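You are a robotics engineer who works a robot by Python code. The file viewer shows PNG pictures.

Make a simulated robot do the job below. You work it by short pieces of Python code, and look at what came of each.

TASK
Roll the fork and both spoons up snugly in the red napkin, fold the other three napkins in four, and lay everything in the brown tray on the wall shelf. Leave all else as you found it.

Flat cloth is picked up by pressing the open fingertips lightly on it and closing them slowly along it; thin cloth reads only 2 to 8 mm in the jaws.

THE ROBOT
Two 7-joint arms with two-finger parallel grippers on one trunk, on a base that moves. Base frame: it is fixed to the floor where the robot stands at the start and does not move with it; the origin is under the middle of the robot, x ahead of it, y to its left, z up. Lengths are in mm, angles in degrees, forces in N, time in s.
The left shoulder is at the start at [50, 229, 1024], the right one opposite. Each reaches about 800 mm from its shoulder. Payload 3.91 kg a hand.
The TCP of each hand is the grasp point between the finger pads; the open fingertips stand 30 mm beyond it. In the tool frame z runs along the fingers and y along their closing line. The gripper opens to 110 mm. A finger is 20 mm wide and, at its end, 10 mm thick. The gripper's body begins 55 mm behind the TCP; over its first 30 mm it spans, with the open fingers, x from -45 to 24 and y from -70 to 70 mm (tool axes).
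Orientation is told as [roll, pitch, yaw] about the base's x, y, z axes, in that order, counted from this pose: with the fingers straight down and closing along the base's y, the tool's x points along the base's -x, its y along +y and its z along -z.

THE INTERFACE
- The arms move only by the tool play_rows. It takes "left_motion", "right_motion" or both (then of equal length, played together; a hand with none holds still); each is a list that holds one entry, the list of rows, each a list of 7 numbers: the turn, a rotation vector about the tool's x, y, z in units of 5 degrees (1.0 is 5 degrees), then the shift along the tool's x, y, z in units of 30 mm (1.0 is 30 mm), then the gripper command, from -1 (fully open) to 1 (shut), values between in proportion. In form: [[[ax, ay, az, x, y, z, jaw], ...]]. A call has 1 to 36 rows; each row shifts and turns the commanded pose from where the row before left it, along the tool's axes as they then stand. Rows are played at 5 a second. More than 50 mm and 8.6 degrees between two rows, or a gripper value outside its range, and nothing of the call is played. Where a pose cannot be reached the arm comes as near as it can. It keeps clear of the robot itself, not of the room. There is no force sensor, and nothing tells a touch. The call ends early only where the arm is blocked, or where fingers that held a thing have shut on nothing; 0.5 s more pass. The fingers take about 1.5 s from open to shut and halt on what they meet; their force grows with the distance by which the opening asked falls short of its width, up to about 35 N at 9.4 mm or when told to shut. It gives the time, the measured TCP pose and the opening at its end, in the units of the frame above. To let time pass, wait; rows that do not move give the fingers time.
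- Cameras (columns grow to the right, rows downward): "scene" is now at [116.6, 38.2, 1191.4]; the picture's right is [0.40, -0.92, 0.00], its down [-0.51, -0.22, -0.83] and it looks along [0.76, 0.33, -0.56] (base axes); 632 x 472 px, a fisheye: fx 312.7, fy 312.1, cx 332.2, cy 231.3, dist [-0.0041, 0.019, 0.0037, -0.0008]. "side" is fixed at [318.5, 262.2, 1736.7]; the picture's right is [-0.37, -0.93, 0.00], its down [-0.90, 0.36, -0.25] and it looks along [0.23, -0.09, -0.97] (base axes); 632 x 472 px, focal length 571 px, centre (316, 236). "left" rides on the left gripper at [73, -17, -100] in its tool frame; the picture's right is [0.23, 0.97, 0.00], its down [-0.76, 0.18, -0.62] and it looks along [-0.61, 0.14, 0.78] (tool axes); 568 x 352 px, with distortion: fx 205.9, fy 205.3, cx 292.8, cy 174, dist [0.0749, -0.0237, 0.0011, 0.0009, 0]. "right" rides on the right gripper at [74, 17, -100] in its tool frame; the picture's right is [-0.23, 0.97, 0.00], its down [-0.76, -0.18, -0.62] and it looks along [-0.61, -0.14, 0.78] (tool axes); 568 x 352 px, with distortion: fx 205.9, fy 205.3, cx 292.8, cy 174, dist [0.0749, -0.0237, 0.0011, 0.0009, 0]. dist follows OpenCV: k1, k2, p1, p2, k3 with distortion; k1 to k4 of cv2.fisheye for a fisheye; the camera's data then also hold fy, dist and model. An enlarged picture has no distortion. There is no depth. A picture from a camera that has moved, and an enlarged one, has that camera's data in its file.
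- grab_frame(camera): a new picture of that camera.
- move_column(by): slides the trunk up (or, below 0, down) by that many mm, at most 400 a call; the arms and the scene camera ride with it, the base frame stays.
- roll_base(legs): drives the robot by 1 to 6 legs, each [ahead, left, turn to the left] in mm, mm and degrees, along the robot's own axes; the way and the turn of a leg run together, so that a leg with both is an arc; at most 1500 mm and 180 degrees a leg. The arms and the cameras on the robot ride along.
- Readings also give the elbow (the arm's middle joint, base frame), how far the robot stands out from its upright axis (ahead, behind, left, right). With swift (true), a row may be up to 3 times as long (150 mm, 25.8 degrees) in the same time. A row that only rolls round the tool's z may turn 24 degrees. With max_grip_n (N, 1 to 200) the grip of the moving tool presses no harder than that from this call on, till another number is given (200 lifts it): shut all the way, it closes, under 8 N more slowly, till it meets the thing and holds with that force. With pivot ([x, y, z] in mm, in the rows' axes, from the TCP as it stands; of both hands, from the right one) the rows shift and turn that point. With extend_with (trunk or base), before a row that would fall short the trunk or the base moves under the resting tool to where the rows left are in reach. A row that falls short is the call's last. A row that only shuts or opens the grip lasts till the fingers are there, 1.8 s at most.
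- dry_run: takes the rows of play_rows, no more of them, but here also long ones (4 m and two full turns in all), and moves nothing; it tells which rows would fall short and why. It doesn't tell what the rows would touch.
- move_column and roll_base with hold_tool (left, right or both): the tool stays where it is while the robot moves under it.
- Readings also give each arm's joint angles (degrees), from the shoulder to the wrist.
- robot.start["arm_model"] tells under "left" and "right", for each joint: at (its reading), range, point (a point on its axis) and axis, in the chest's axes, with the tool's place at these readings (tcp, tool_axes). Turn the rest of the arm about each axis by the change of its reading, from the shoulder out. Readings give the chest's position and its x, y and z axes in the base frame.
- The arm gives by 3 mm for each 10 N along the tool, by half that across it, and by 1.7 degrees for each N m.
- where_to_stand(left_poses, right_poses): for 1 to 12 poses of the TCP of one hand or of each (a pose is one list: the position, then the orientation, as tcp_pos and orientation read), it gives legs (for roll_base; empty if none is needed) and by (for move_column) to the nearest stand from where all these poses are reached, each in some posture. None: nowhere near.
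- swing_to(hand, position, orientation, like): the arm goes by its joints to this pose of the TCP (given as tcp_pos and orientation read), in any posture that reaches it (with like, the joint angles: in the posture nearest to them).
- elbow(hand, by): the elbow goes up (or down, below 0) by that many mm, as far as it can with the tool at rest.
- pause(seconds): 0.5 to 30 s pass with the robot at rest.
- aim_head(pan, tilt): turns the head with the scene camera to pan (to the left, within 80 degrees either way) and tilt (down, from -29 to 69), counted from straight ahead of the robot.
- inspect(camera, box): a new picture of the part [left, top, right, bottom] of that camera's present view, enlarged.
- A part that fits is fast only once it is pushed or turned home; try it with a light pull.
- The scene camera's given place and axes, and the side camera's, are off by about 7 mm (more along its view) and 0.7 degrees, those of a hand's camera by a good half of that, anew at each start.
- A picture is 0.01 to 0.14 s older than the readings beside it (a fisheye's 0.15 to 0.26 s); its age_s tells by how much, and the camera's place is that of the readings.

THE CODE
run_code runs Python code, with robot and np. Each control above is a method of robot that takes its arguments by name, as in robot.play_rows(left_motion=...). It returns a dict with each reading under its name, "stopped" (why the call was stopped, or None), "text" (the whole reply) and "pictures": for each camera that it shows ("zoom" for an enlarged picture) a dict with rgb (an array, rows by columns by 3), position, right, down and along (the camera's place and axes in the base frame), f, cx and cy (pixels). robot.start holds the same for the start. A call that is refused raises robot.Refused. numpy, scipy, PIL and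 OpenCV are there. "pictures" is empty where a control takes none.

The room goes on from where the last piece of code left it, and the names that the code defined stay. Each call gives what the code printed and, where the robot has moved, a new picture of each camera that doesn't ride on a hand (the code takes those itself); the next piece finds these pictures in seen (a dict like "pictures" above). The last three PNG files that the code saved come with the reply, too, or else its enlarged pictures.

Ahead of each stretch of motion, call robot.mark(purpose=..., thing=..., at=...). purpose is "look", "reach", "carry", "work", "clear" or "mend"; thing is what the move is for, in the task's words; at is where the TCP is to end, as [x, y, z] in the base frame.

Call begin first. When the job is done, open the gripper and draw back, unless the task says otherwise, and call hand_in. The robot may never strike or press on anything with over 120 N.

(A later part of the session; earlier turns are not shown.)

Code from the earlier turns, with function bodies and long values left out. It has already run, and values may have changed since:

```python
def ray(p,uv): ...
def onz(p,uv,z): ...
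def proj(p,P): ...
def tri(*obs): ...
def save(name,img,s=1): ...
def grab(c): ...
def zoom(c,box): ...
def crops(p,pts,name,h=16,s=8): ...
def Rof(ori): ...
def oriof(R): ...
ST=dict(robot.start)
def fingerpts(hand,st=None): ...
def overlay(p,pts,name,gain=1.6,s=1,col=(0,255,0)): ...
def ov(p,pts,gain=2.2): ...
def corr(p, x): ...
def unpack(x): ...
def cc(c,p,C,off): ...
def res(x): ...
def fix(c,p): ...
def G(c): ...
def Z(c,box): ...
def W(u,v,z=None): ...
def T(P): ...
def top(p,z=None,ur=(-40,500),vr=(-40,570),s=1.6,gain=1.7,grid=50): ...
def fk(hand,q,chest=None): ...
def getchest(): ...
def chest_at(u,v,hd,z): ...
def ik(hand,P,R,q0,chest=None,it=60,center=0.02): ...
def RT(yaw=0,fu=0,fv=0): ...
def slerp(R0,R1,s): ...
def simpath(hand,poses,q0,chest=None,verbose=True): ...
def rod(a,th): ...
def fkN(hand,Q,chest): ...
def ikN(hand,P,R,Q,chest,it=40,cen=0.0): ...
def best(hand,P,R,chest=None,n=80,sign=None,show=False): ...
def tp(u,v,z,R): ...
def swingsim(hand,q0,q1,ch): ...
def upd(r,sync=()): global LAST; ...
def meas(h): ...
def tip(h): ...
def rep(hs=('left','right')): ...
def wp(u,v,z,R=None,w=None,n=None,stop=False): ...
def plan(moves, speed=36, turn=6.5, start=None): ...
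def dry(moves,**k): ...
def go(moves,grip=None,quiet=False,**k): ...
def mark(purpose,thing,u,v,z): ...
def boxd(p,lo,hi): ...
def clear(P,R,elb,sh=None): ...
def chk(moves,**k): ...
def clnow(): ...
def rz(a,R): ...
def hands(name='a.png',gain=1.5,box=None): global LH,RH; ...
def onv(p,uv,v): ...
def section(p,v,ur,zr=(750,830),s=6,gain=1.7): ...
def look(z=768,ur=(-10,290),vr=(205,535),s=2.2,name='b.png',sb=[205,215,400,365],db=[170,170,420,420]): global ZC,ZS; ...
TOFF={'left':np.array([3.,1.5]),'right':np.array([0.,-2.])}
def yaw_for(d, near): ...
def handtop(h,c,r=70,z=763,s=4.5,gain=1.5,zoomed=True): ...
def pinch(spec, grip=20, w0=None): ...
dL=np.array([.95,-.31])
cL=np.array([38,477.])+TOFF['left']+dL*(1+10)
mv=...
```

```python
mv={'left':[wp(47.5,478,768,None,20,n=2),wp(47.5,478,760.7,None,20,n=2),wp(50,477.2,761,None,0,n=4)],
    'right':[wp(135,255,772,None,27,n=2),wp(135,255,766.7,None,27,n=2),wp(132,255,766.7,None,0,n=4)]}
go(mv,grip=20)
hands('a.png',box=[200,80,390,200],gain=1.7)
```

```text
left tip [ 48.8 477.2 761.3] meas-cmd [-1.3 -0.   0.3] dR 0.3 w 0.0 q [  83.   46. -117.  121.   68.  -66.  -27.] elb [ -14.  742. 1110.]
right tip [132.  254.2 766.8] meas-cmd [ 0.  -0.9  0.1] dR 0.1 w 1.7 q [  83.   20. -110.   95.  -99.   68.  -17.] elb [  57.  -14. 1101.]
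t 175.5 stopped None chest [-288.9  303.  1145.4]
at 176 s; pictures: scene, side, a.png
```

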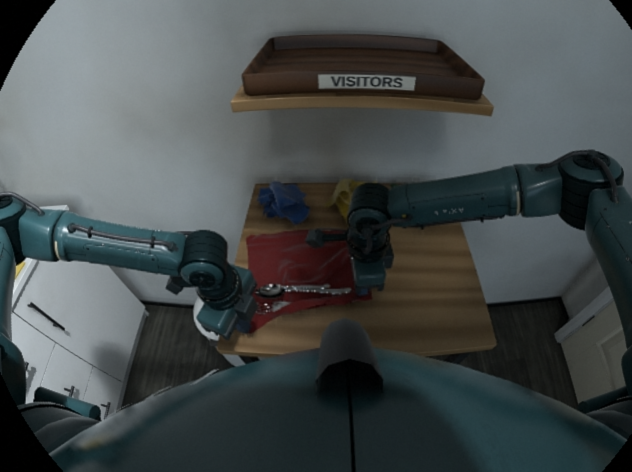

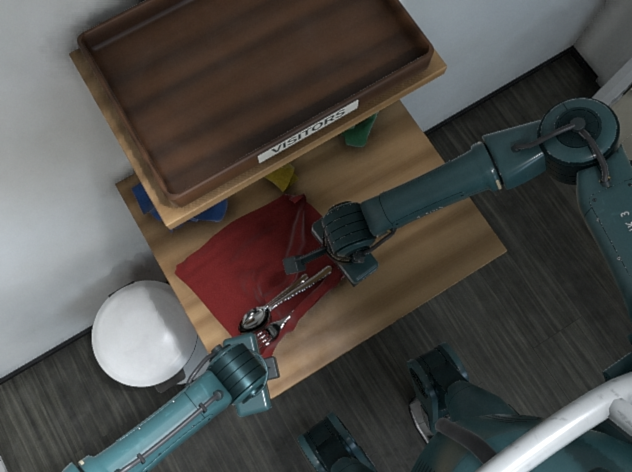

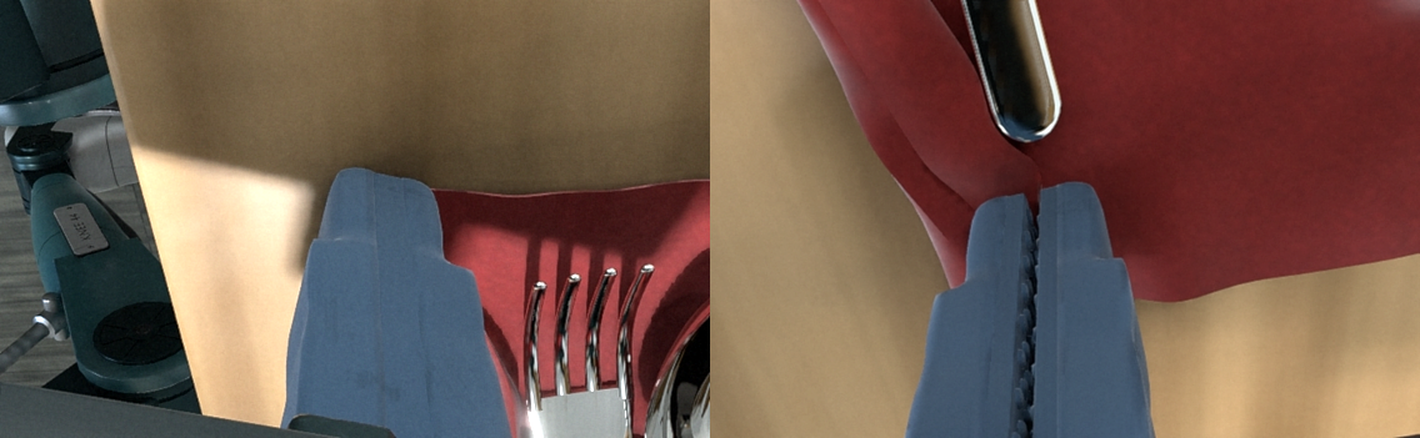

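```python
try:
    go({'left':[wp(50,480,775,None,0,n=2)]})
except Exception as e: print(e)
hands('a.png',box=[200,80,390,200],gain=1.7)
look()
save('c.png',np.clip(Z('scene',[215,270,365,350])['rgb']*1.6,0,255))
```

```text
left tip [ 48.9 479.9 774.3] meas-cmd [-1.2 -0.1 -0.7] dR 0.3 w 0.0 q [  85.   47. -116.  122.   70.  -67.  -28.] elb [ -17.  746. 1116.]
t 176.4 stopped None chest [-288.6  303.  1145.3]
at 176 s; pictures: scene, side, a.png, b.png, c.png
```

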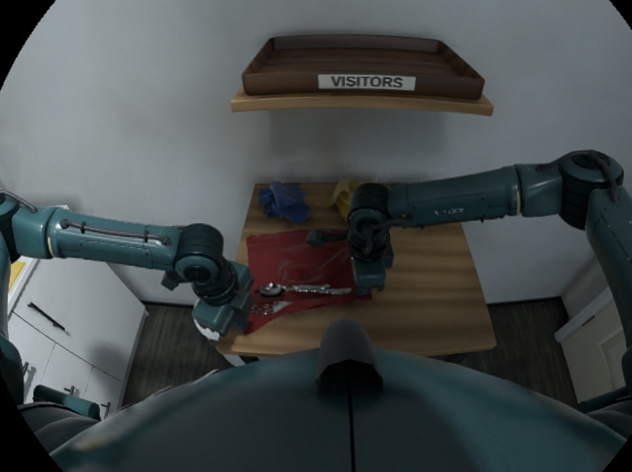

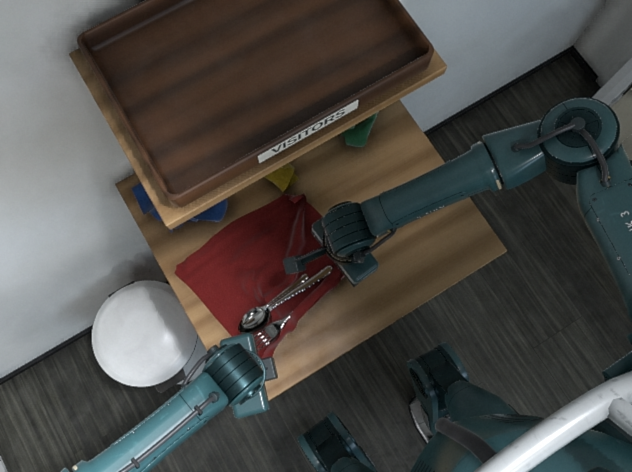

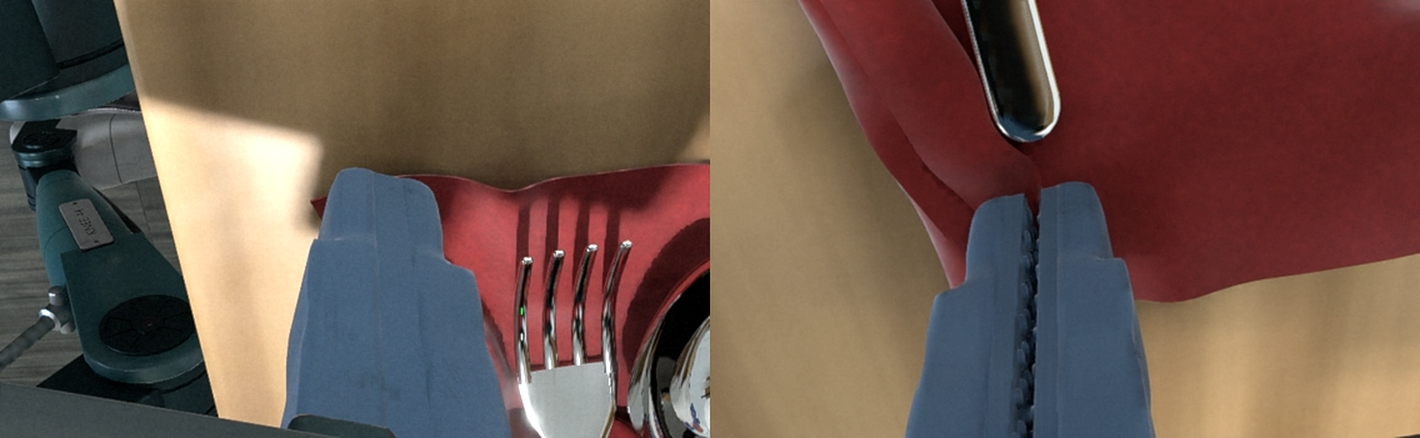

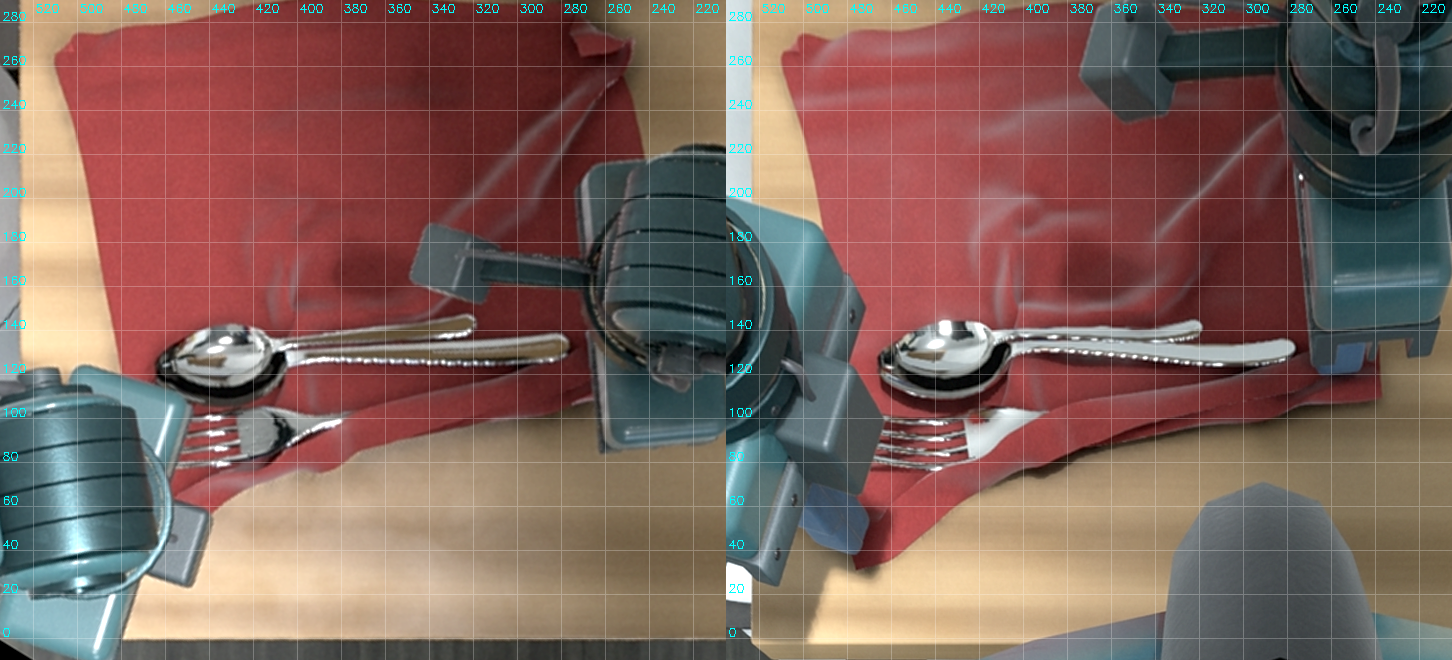

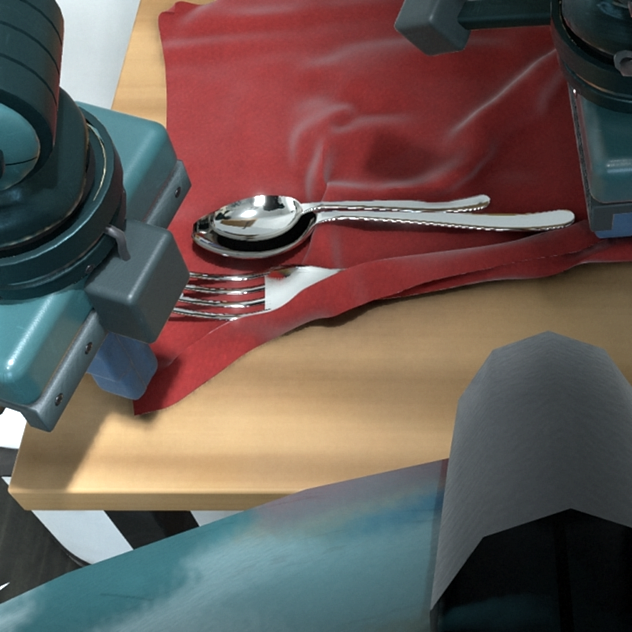

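```python
mark('mend','the red napkin',52,472,761)
go({'left':[wp(51,473,774,RT(-113),22,n=3),wp(51,472.5,760.7,None,22,n=3)]})
hands('a.png',box=[200,80,390,200],gain=1.7)
go({'left':[wp(53,471.6,760.8,None,13,n=2),wp(56,470.4,761,None,0,n=3)]},grip=20)
hands('b.png',box=[200,80,390,200],gain=1.7)
```

```text
left tip [ 49.9 472.4 761.5] meas-cmd [-1.3 -0.1  0.8] dR 0.3 w 22.0 q [  83.   45. -116.  121.   68.  -66.  -32.] elb [ -10.  738. 1109.]
t 177.9 stopped None chest [-288.9  303.  1145.5]
left tip [ 54.8 470.  761.4] meas-cmd [-1.1 -0.4  0.4] dR 0.1 w 0.0 q [  84.   44. -117.  119.   70.  -66.  -32.] elb [  -6.  735. 1112.]
t 180.0 stopped None chest [-288.8  302.9 1145.1]
at 180 s; pictures: scene, side, a.png, b.png
```

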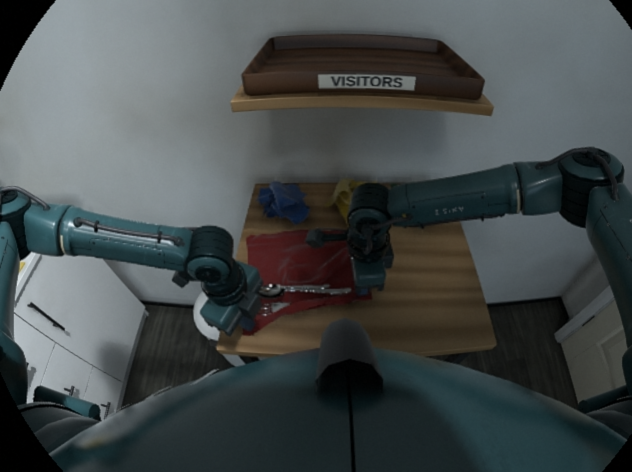

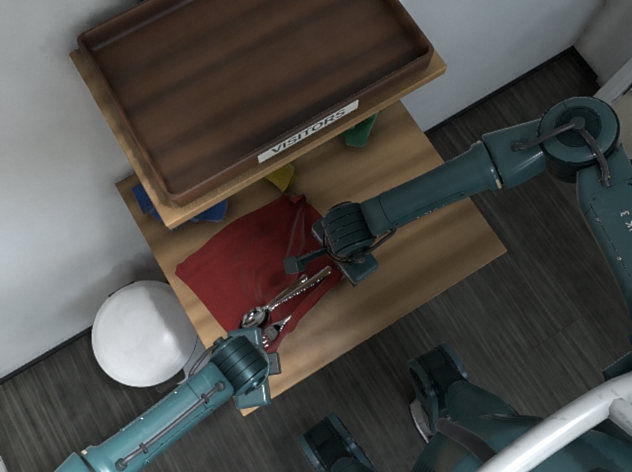

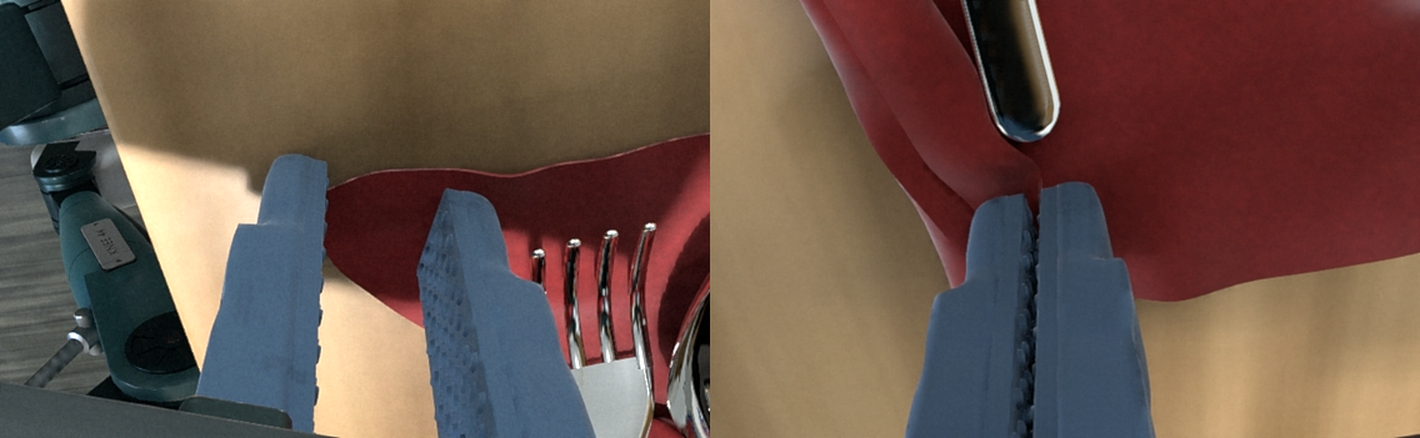

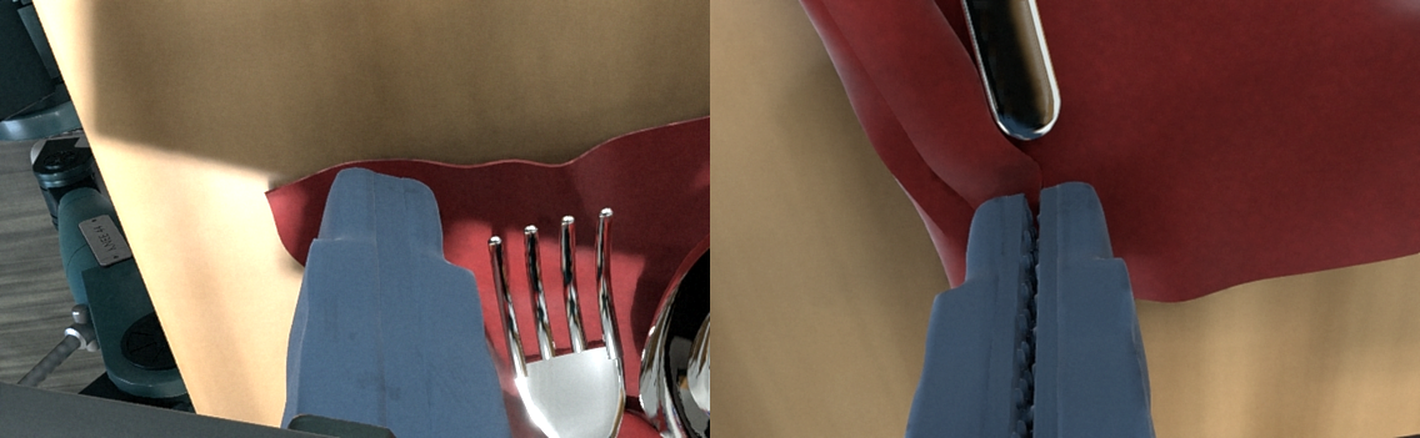

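```python
go({'left':[wp(52,472,772,None,0,n=1),wp(47,474,780,RT(-113),30,n=3)]})
zl=Z('left',[240,90,360,190]);save('a.png',np.clip(zl['rgb']*1.8,0,255),2)
save('b.png',handtop('left',(60,465),r=55,z=763,s=7))
save('c.png',np.clip(Z('scene',[232,292,302,342])['rgb']*1.6,0,255))
```

```text
left tip [ 45.5 474.6 779.1] meas-cmd [-1.5  0.6 -0.9] dR 0.1 w 30.2 q [  86.   46. -116.  123.   71.  -67.  -32.] elb [ -13.  744. 1120.]
t 181.0 stopped None chest [-288.7  303.  1145.1]
at 181 s; pictures: scene, side, a.png, b.png, c.png
```

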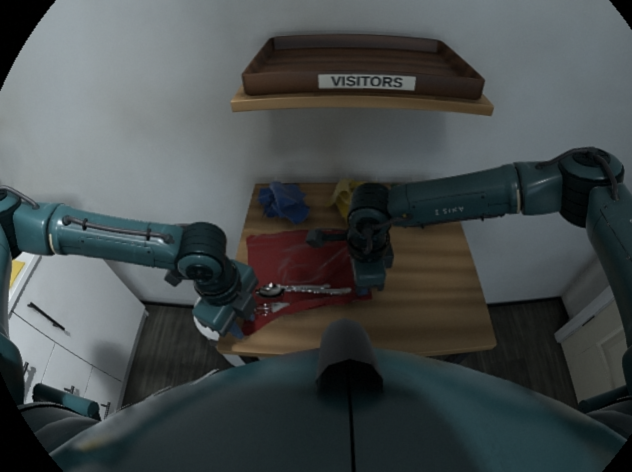

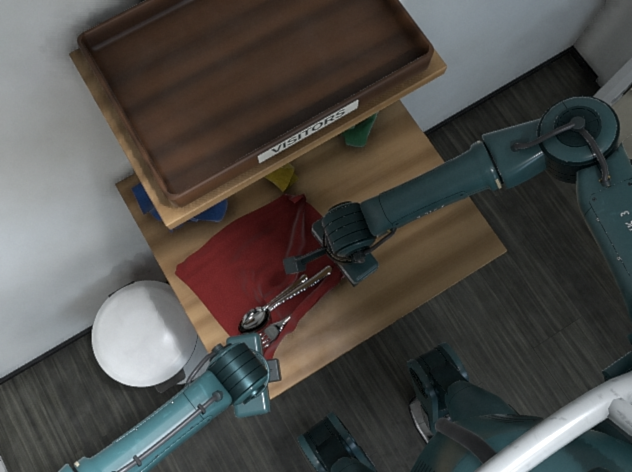

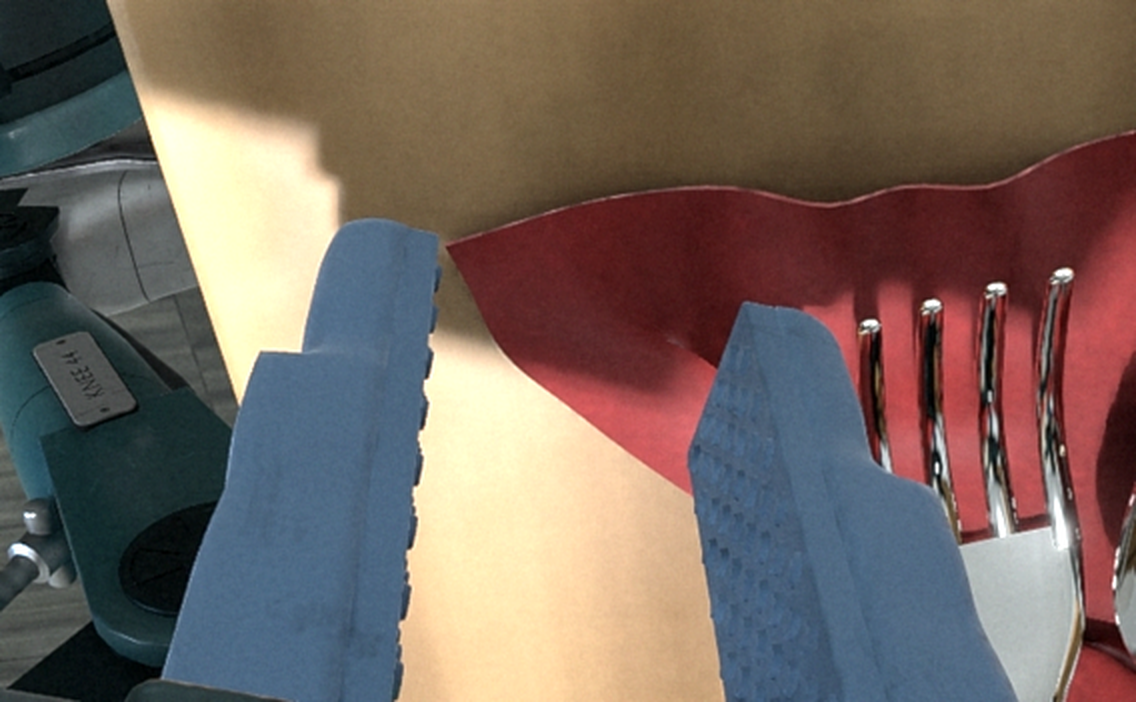

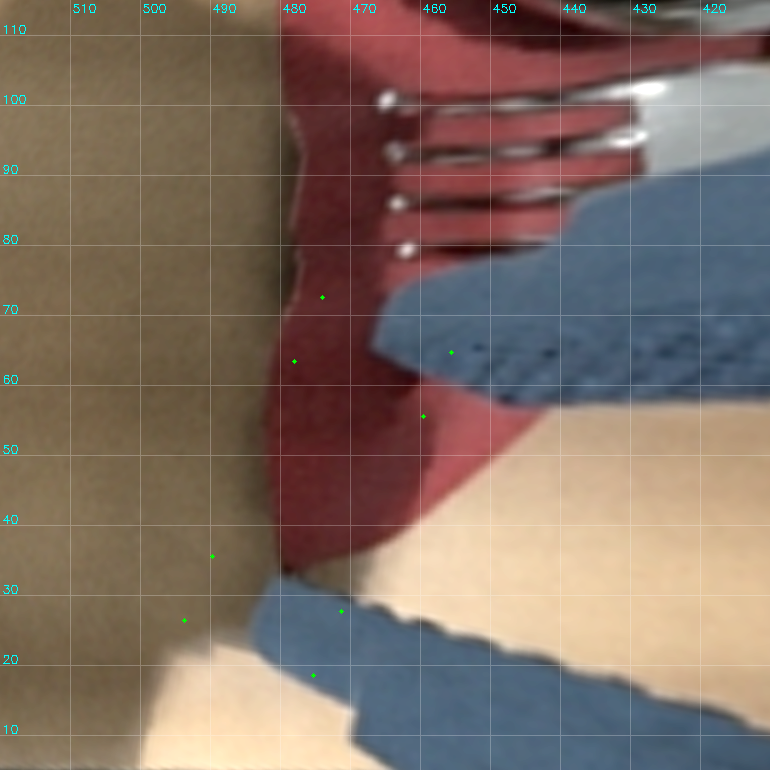

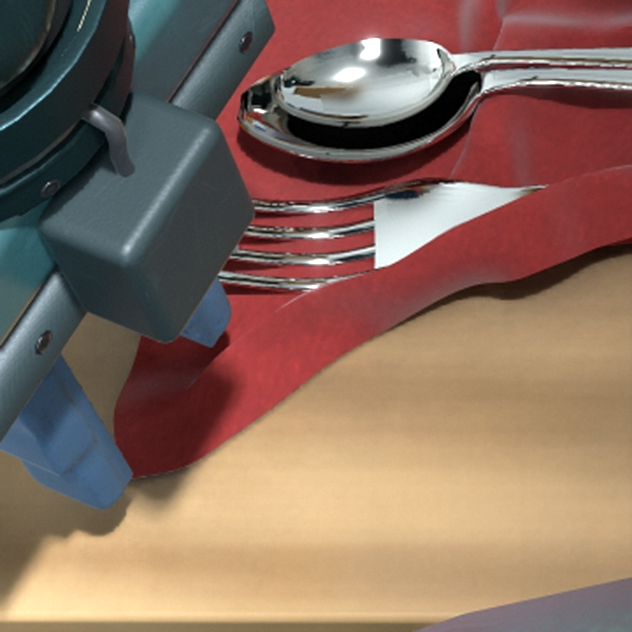

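```python
go({'left':[wp(53,478,771,RT(-92),27,n=4),wp(53.5,478,760.0,RT(-91,1),27,n=3)]})
hands('a.png',box=[200,80,390,200],gain=1.7)
go({'left':[wp(55,478,760.1,None,14,n=3),wp(57,478,760.5,None,0,n=3)]},grip=25)
hands('b.png',box=[200,80,390,200],gain=1.7)
```

```text
left tip [ 52.2 478.1 761.2] meas-cmd [-1.2  0.1  1.2] dR 0.3 w 27.3 q [  82.   46. -114.  121.   67.  -67.  -11.] elb [ -16.  744. 1103.]
t 182.8 stopped None chest [-288.9  302.9 1145.2]
left tip [ 55.9 477.6 761.3] meas-cmd [-1.1 -0.3  0.8] dR 0.3 w 1.7 q [  82.   46. -115.  120.   68.  -66.  -11.] elb [ -15.  744. 1106.]
t 185.8 stopped None chest [-288.8  302.9 1145.2]
at 186 s; pictures: scene, side, a.png, b.png
```

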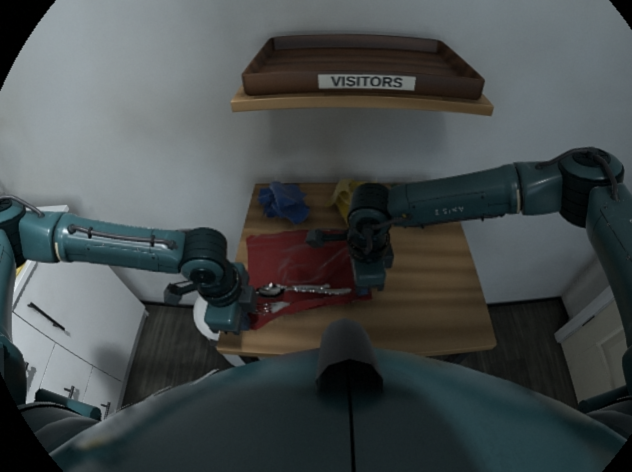

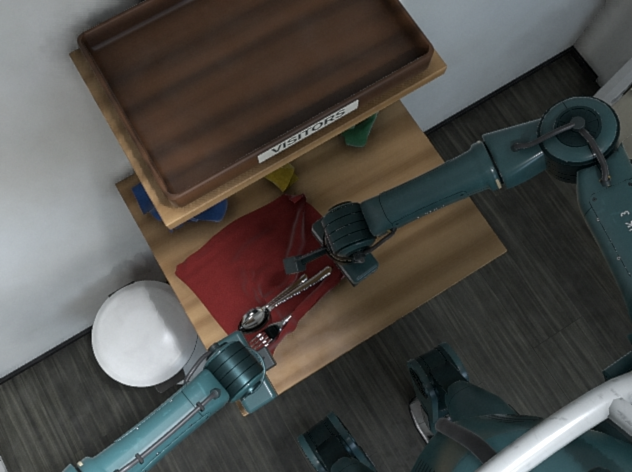

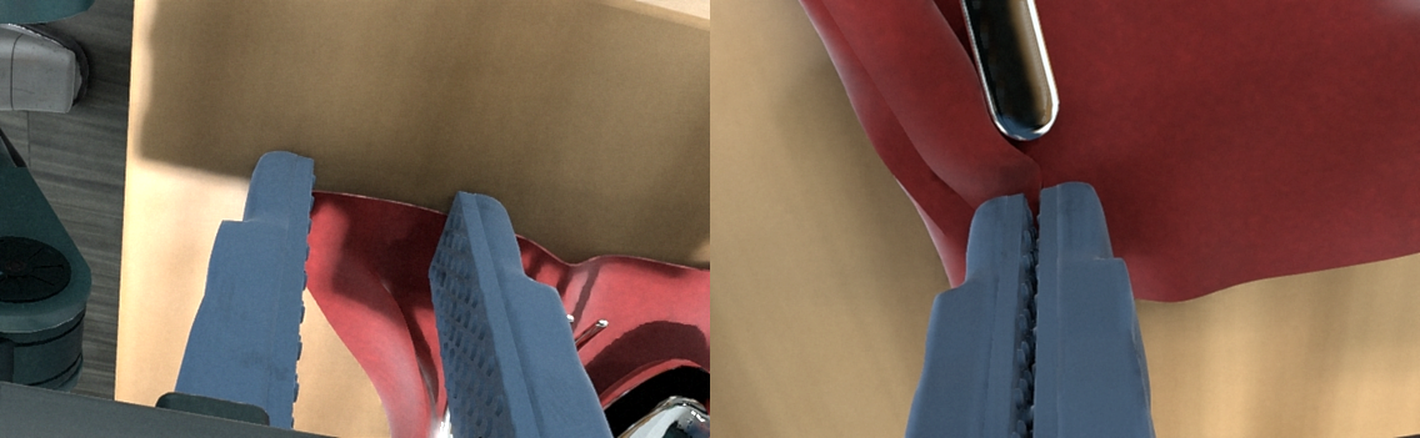

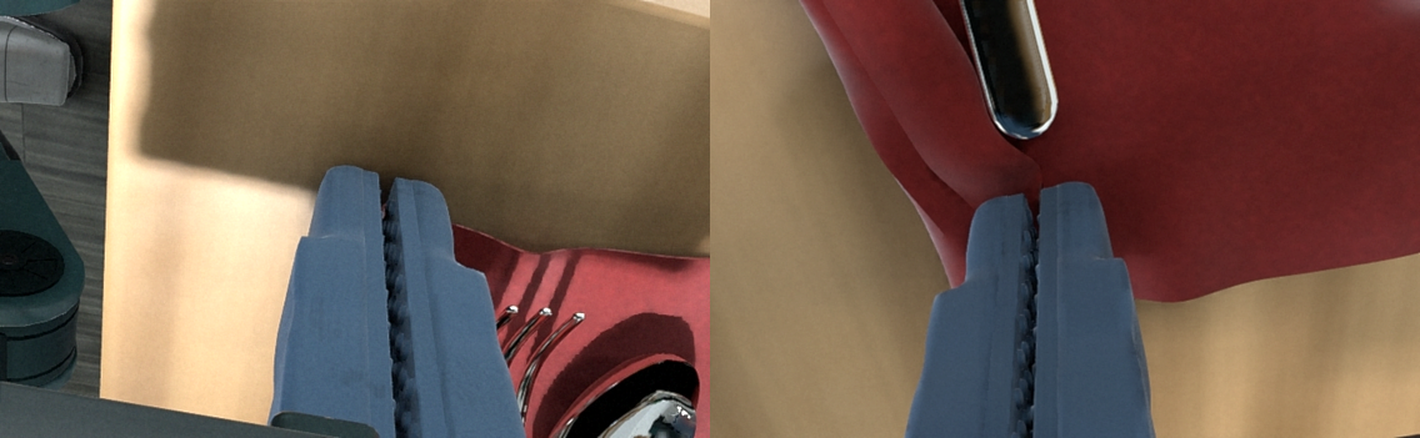

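```python
mark('mend','the red napkin',66,502,775)
go({'left':[wp(56,486,770,RT(-90),n=2),wp(66,502,776,n=3)],'right':[wp(130,255,773,RT(-87),n=2),wp(122,253,780,RT(-88),n=3)]})
look()
hands('a.png',box=[150,40,450,220],gain=1.7)
```

```text
left tip [ 65.1 501.7 776. ] meas-cmd [-0.9 -0.3  0. ] dR 0.2 w 1.7 q [  84.   50. -114.  120.   72.  -68.  -16.] elb [ -30.  760. 1117.]
right tip [122.  252.6 779.3] meas-cmd [-0.  -0.5 -0.7] dR 0.4 w 1.7 q [  85.   21. -111.   99.  -99.   68.  -12.] elb [  56.  -20. 1111.]
t 187.2 stopped None chest [-288.6  302.9 1145.2]
at 188 s; pictures: scene, side, b.png, a.png
```

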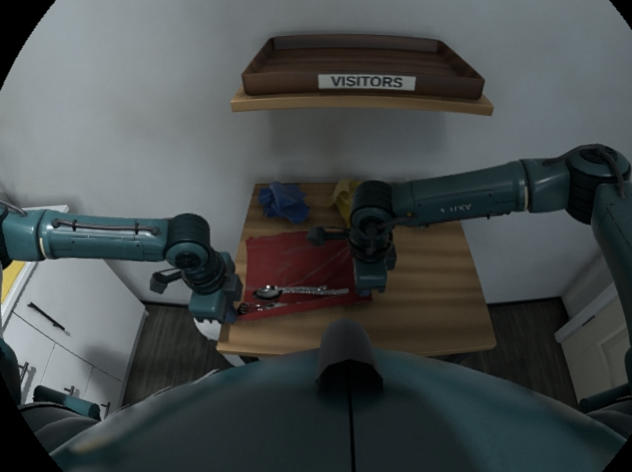

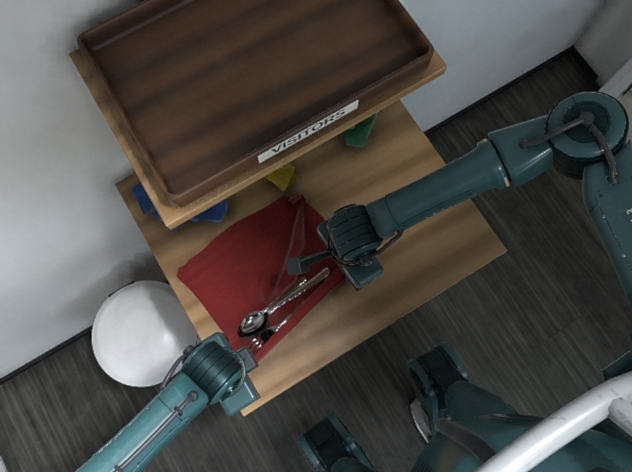

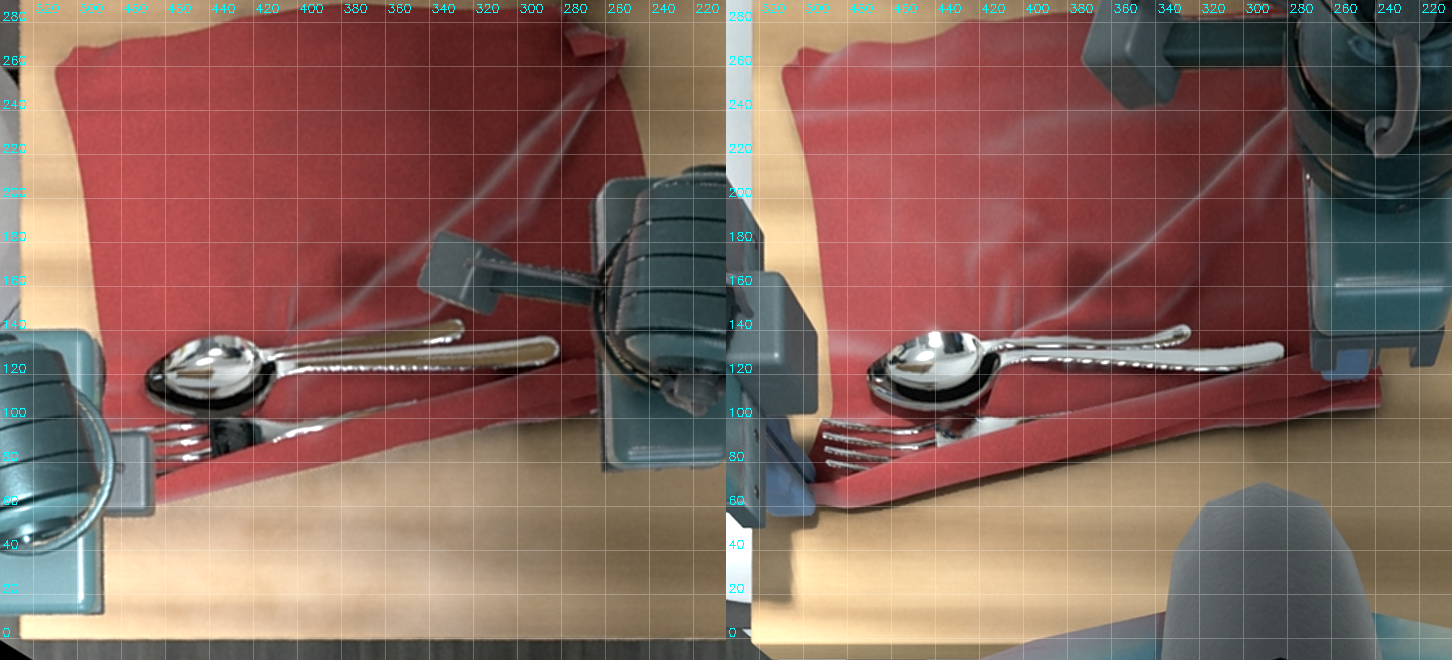

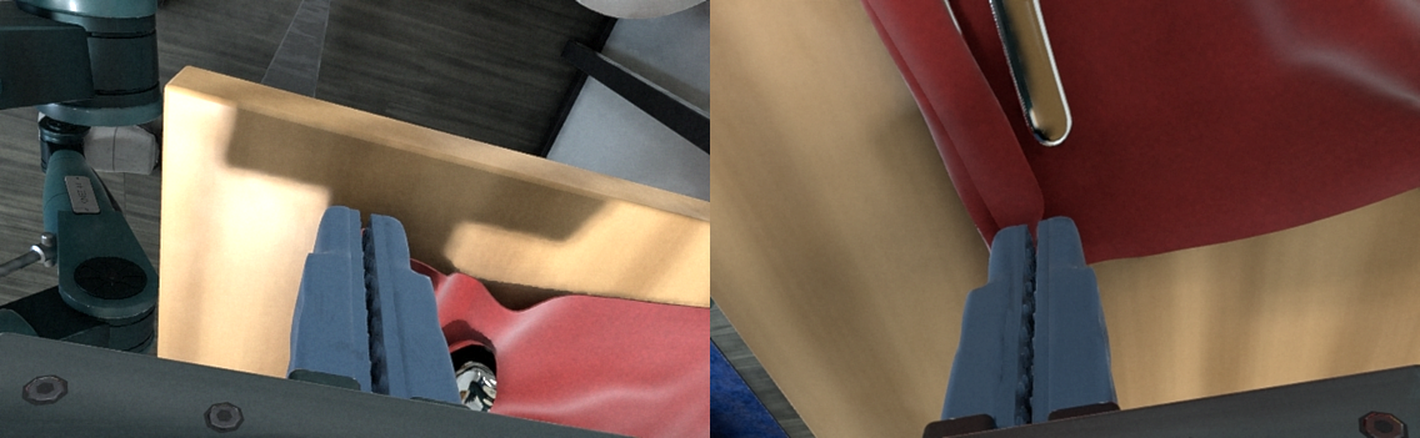

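```python
mark('mend','the red napkin',160,506,761)
go({'left':[wp(60,502,766,None,0,n=2),wp(57,502,767,None,18,n=3),wp(62,503,795,None,14,n=2),wp(140,484,797,None,0,n=4),wp(160,479,772,None,0,n=2),wp(160,479,760.5,None,0,n=2,stop=True),wp(161,508,760.5,None,0,n=5,stop=True),wp(150,514,790,None,22,n=3)]},grip=20)
look()
save('a.png',handtop('left',(120,475),r=80,z=765,s=5))
```

```text
left tip [148.3 514.  789.4] meas-cmd [-1.8  0.1 -0.6] dR 0.2 w 22.3 q [  87.   46. -111.  103.   82.  -68.  -31.] elb [ -11.  741. 1126.]
t 193.5 stopped None chest [-288.7  303.  1145.5]
at 193 s; pictures: scene, side, b.png, a.png
```

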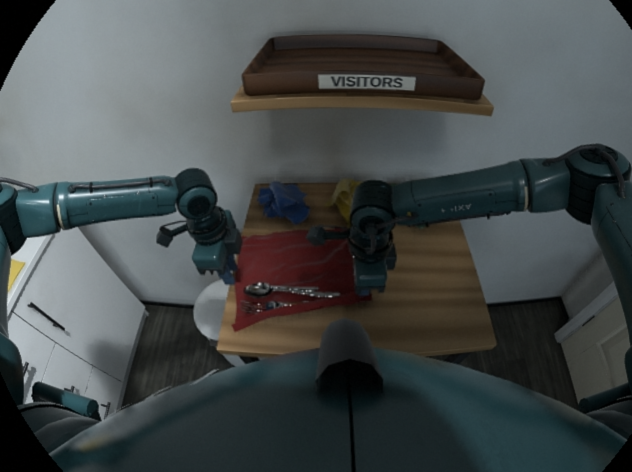

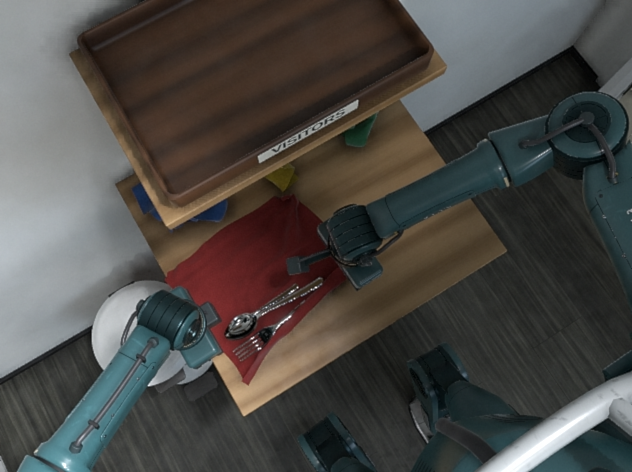

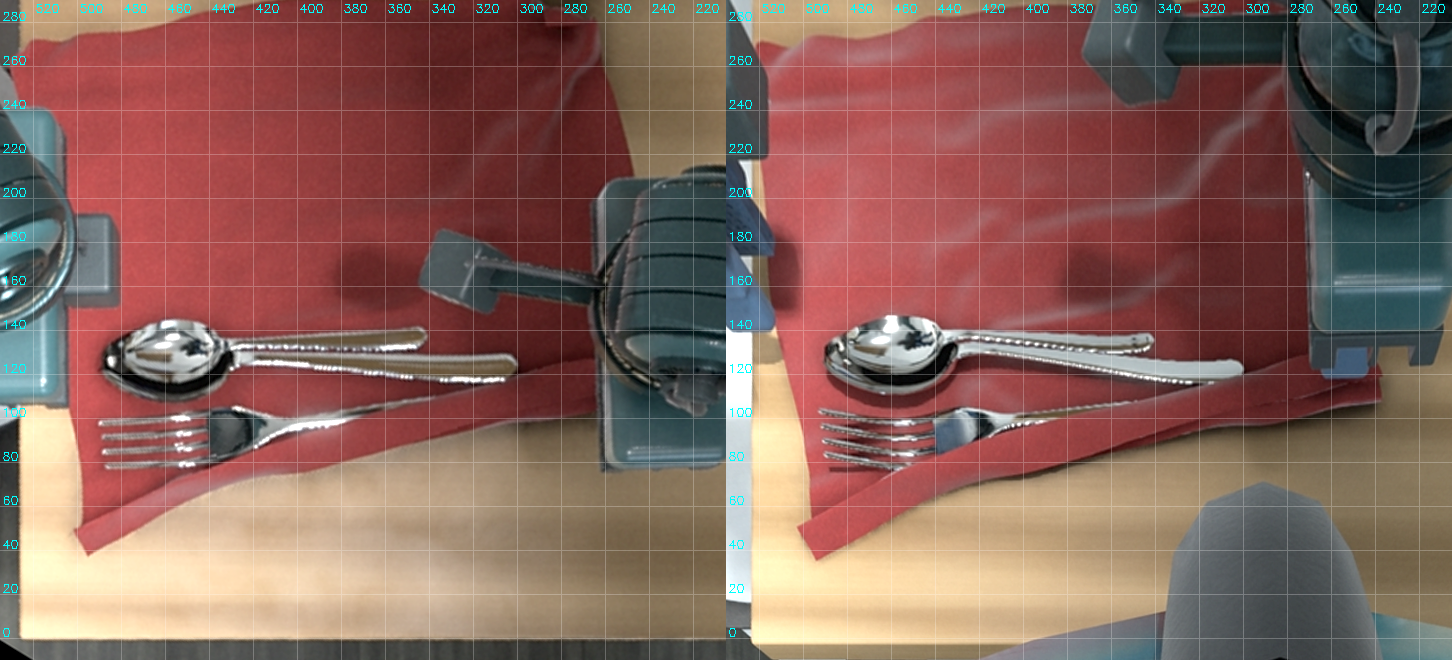

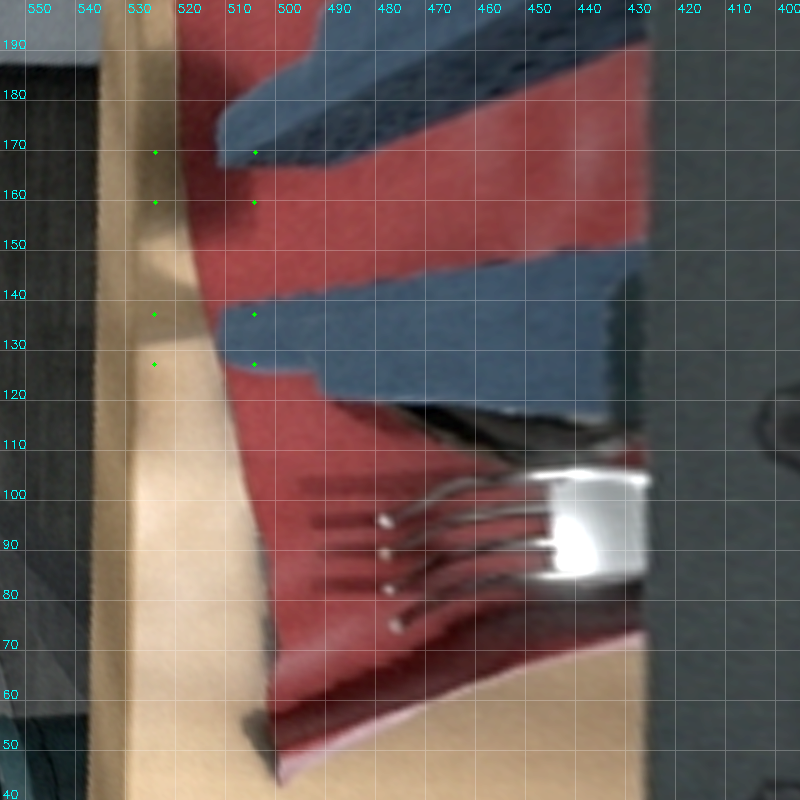

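```python
mark('mend','the fork and spoons',111,477,765)
go({'left':[wp(114,510,782,None,25,n=3),wp(111,507,765,None,25,n=2),wp(112,477,765,None,25,n=5,stop=True),wp(108,490,770,None,25,n=2),wp(85,494,795,RT(-92),27,n=2),wp(57,492,782,RT(-95),27,n=3)]})
look()
save('a.png',handtop('left',(75,480),r=60,z=765,s=6))
hands('c.png',box=[200,80,390,200],gain=1.7)
```

```text
left tip [ 55.2 492.1 781.4] meas-cmd [-1.8  0.2 -0.6] dR 0.2 w 25.5 q [  85.   50. -114.  122.   71.  -68.  -18.] elb [ -27.  758. 1118.]
t 197.3 stopped None chest [-288.8  303.  1144.5]
at 197 s; pictures: scene, side, b.png, a.png, c.png
```

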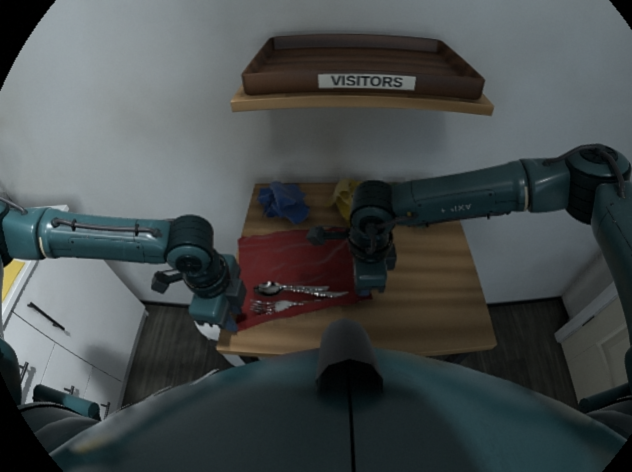

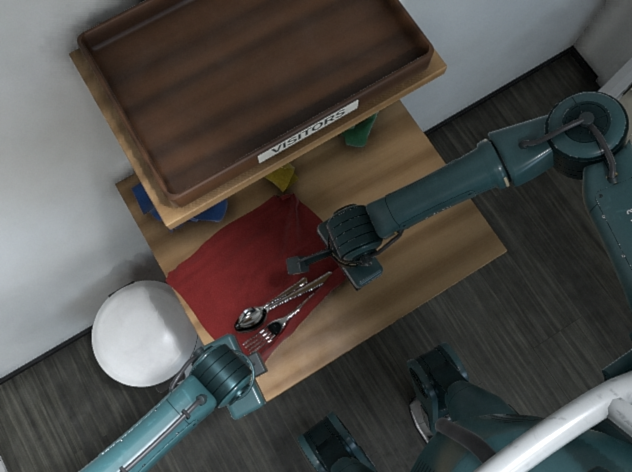

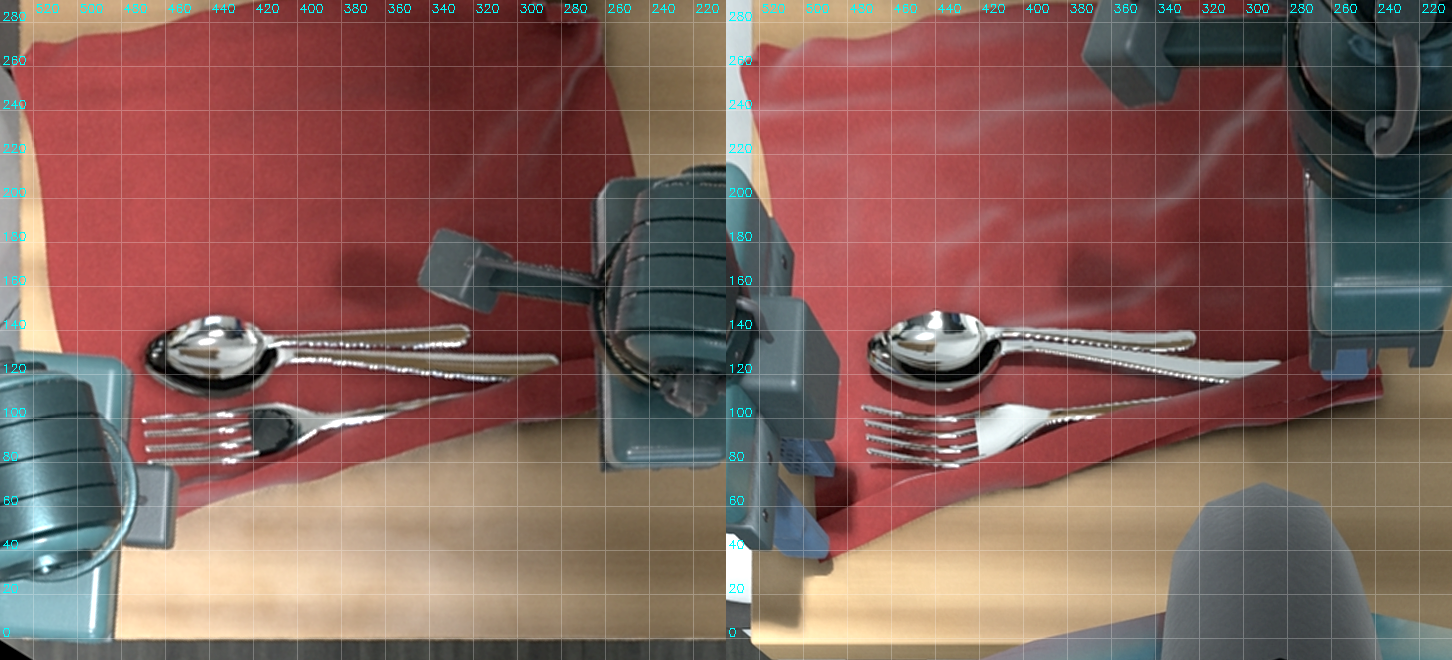

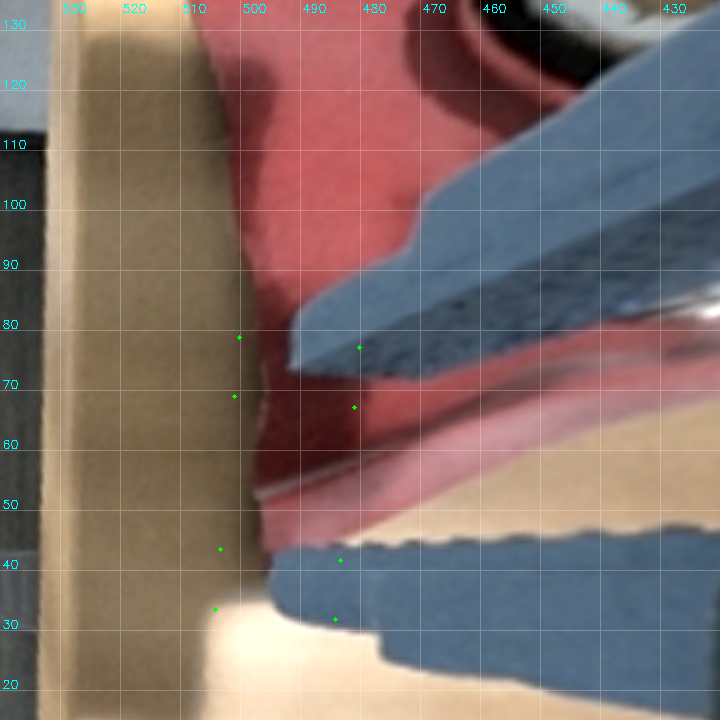

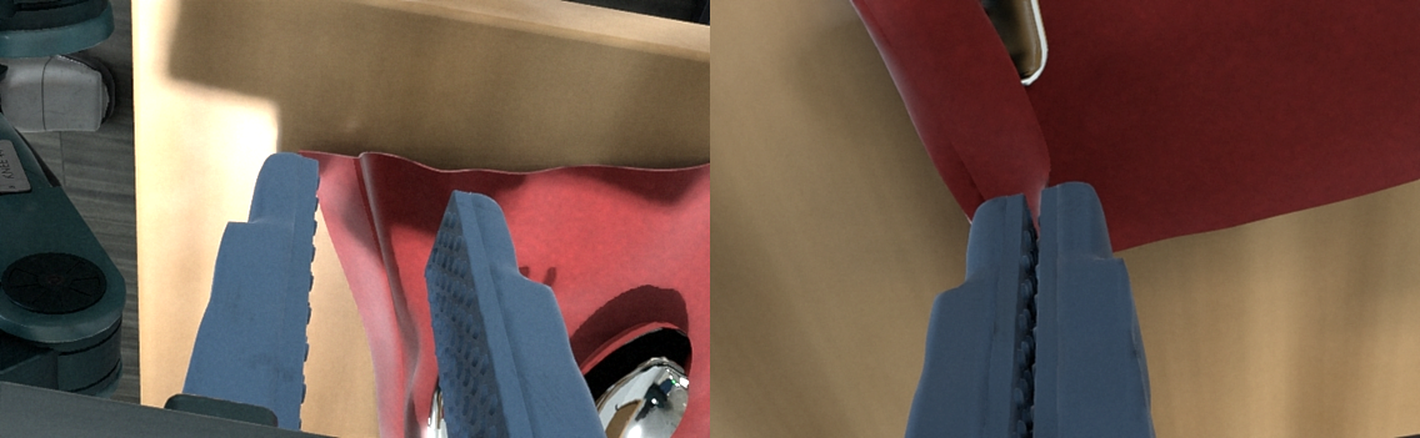

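```python
go({'left':[wp(55.5,489,772,RT(-80),26,n=3),wp(55.5,489,761.3,RT(-78),26,n=2),wp(57,489.5,761.3,None,13,n=2),wp(58,490,761.6,None,0,n=3)]},grip=25)
assert ST['left_gripper_width']>1
mark('mend','the red napkin',40,492,768)
go({'left':[wp(57,490,768,RT(-84),n=3),wp(48,492,768,RT(-88),n=3),wp(36,493,768,RT(-90),n=4)],
    'right':[wp(100,247,779,RT(-88),n=3),wp(72,241,770,RT(-89),n=3),wp(36,239,769,RT(-90),n=4)]})
look()
hands('a.png',box=[150,40,450,220],gain=1.7)
```

```text
left tip [ 56.4 490.  761.6] meas-cmd [-1.7 -0.   0. ] dR 0.2 w 2.3 q [  82.   48. -114.  120.   69.  -67.   -1.] elb [ -23.  752. 1105.]
t 201.4 stopped None chest [-288.8  302.9 1144.1]
left tip [ 34.2 493.4 767. ] meas-cmd [-1.6  0.4 -1. ] dR 0.3 w 2.3 q [  83.   50. -116.  125.   67.  -68.  -10.] elb [ -32.  760. 1109.]
right tip [ 36.7 238.5 768.7] meas-cmd [ 0.7 -0.5 -0.3] dR 0.2 w 1.7 q [  84.   25. -115.  116. -108.   68.    7.] elb [  49.  -39. 1104.]
t 203.9 stopped None chest [-288.8  303.  1144.8]
at 204 s; pictures: scene, side, b.png, a.png
```

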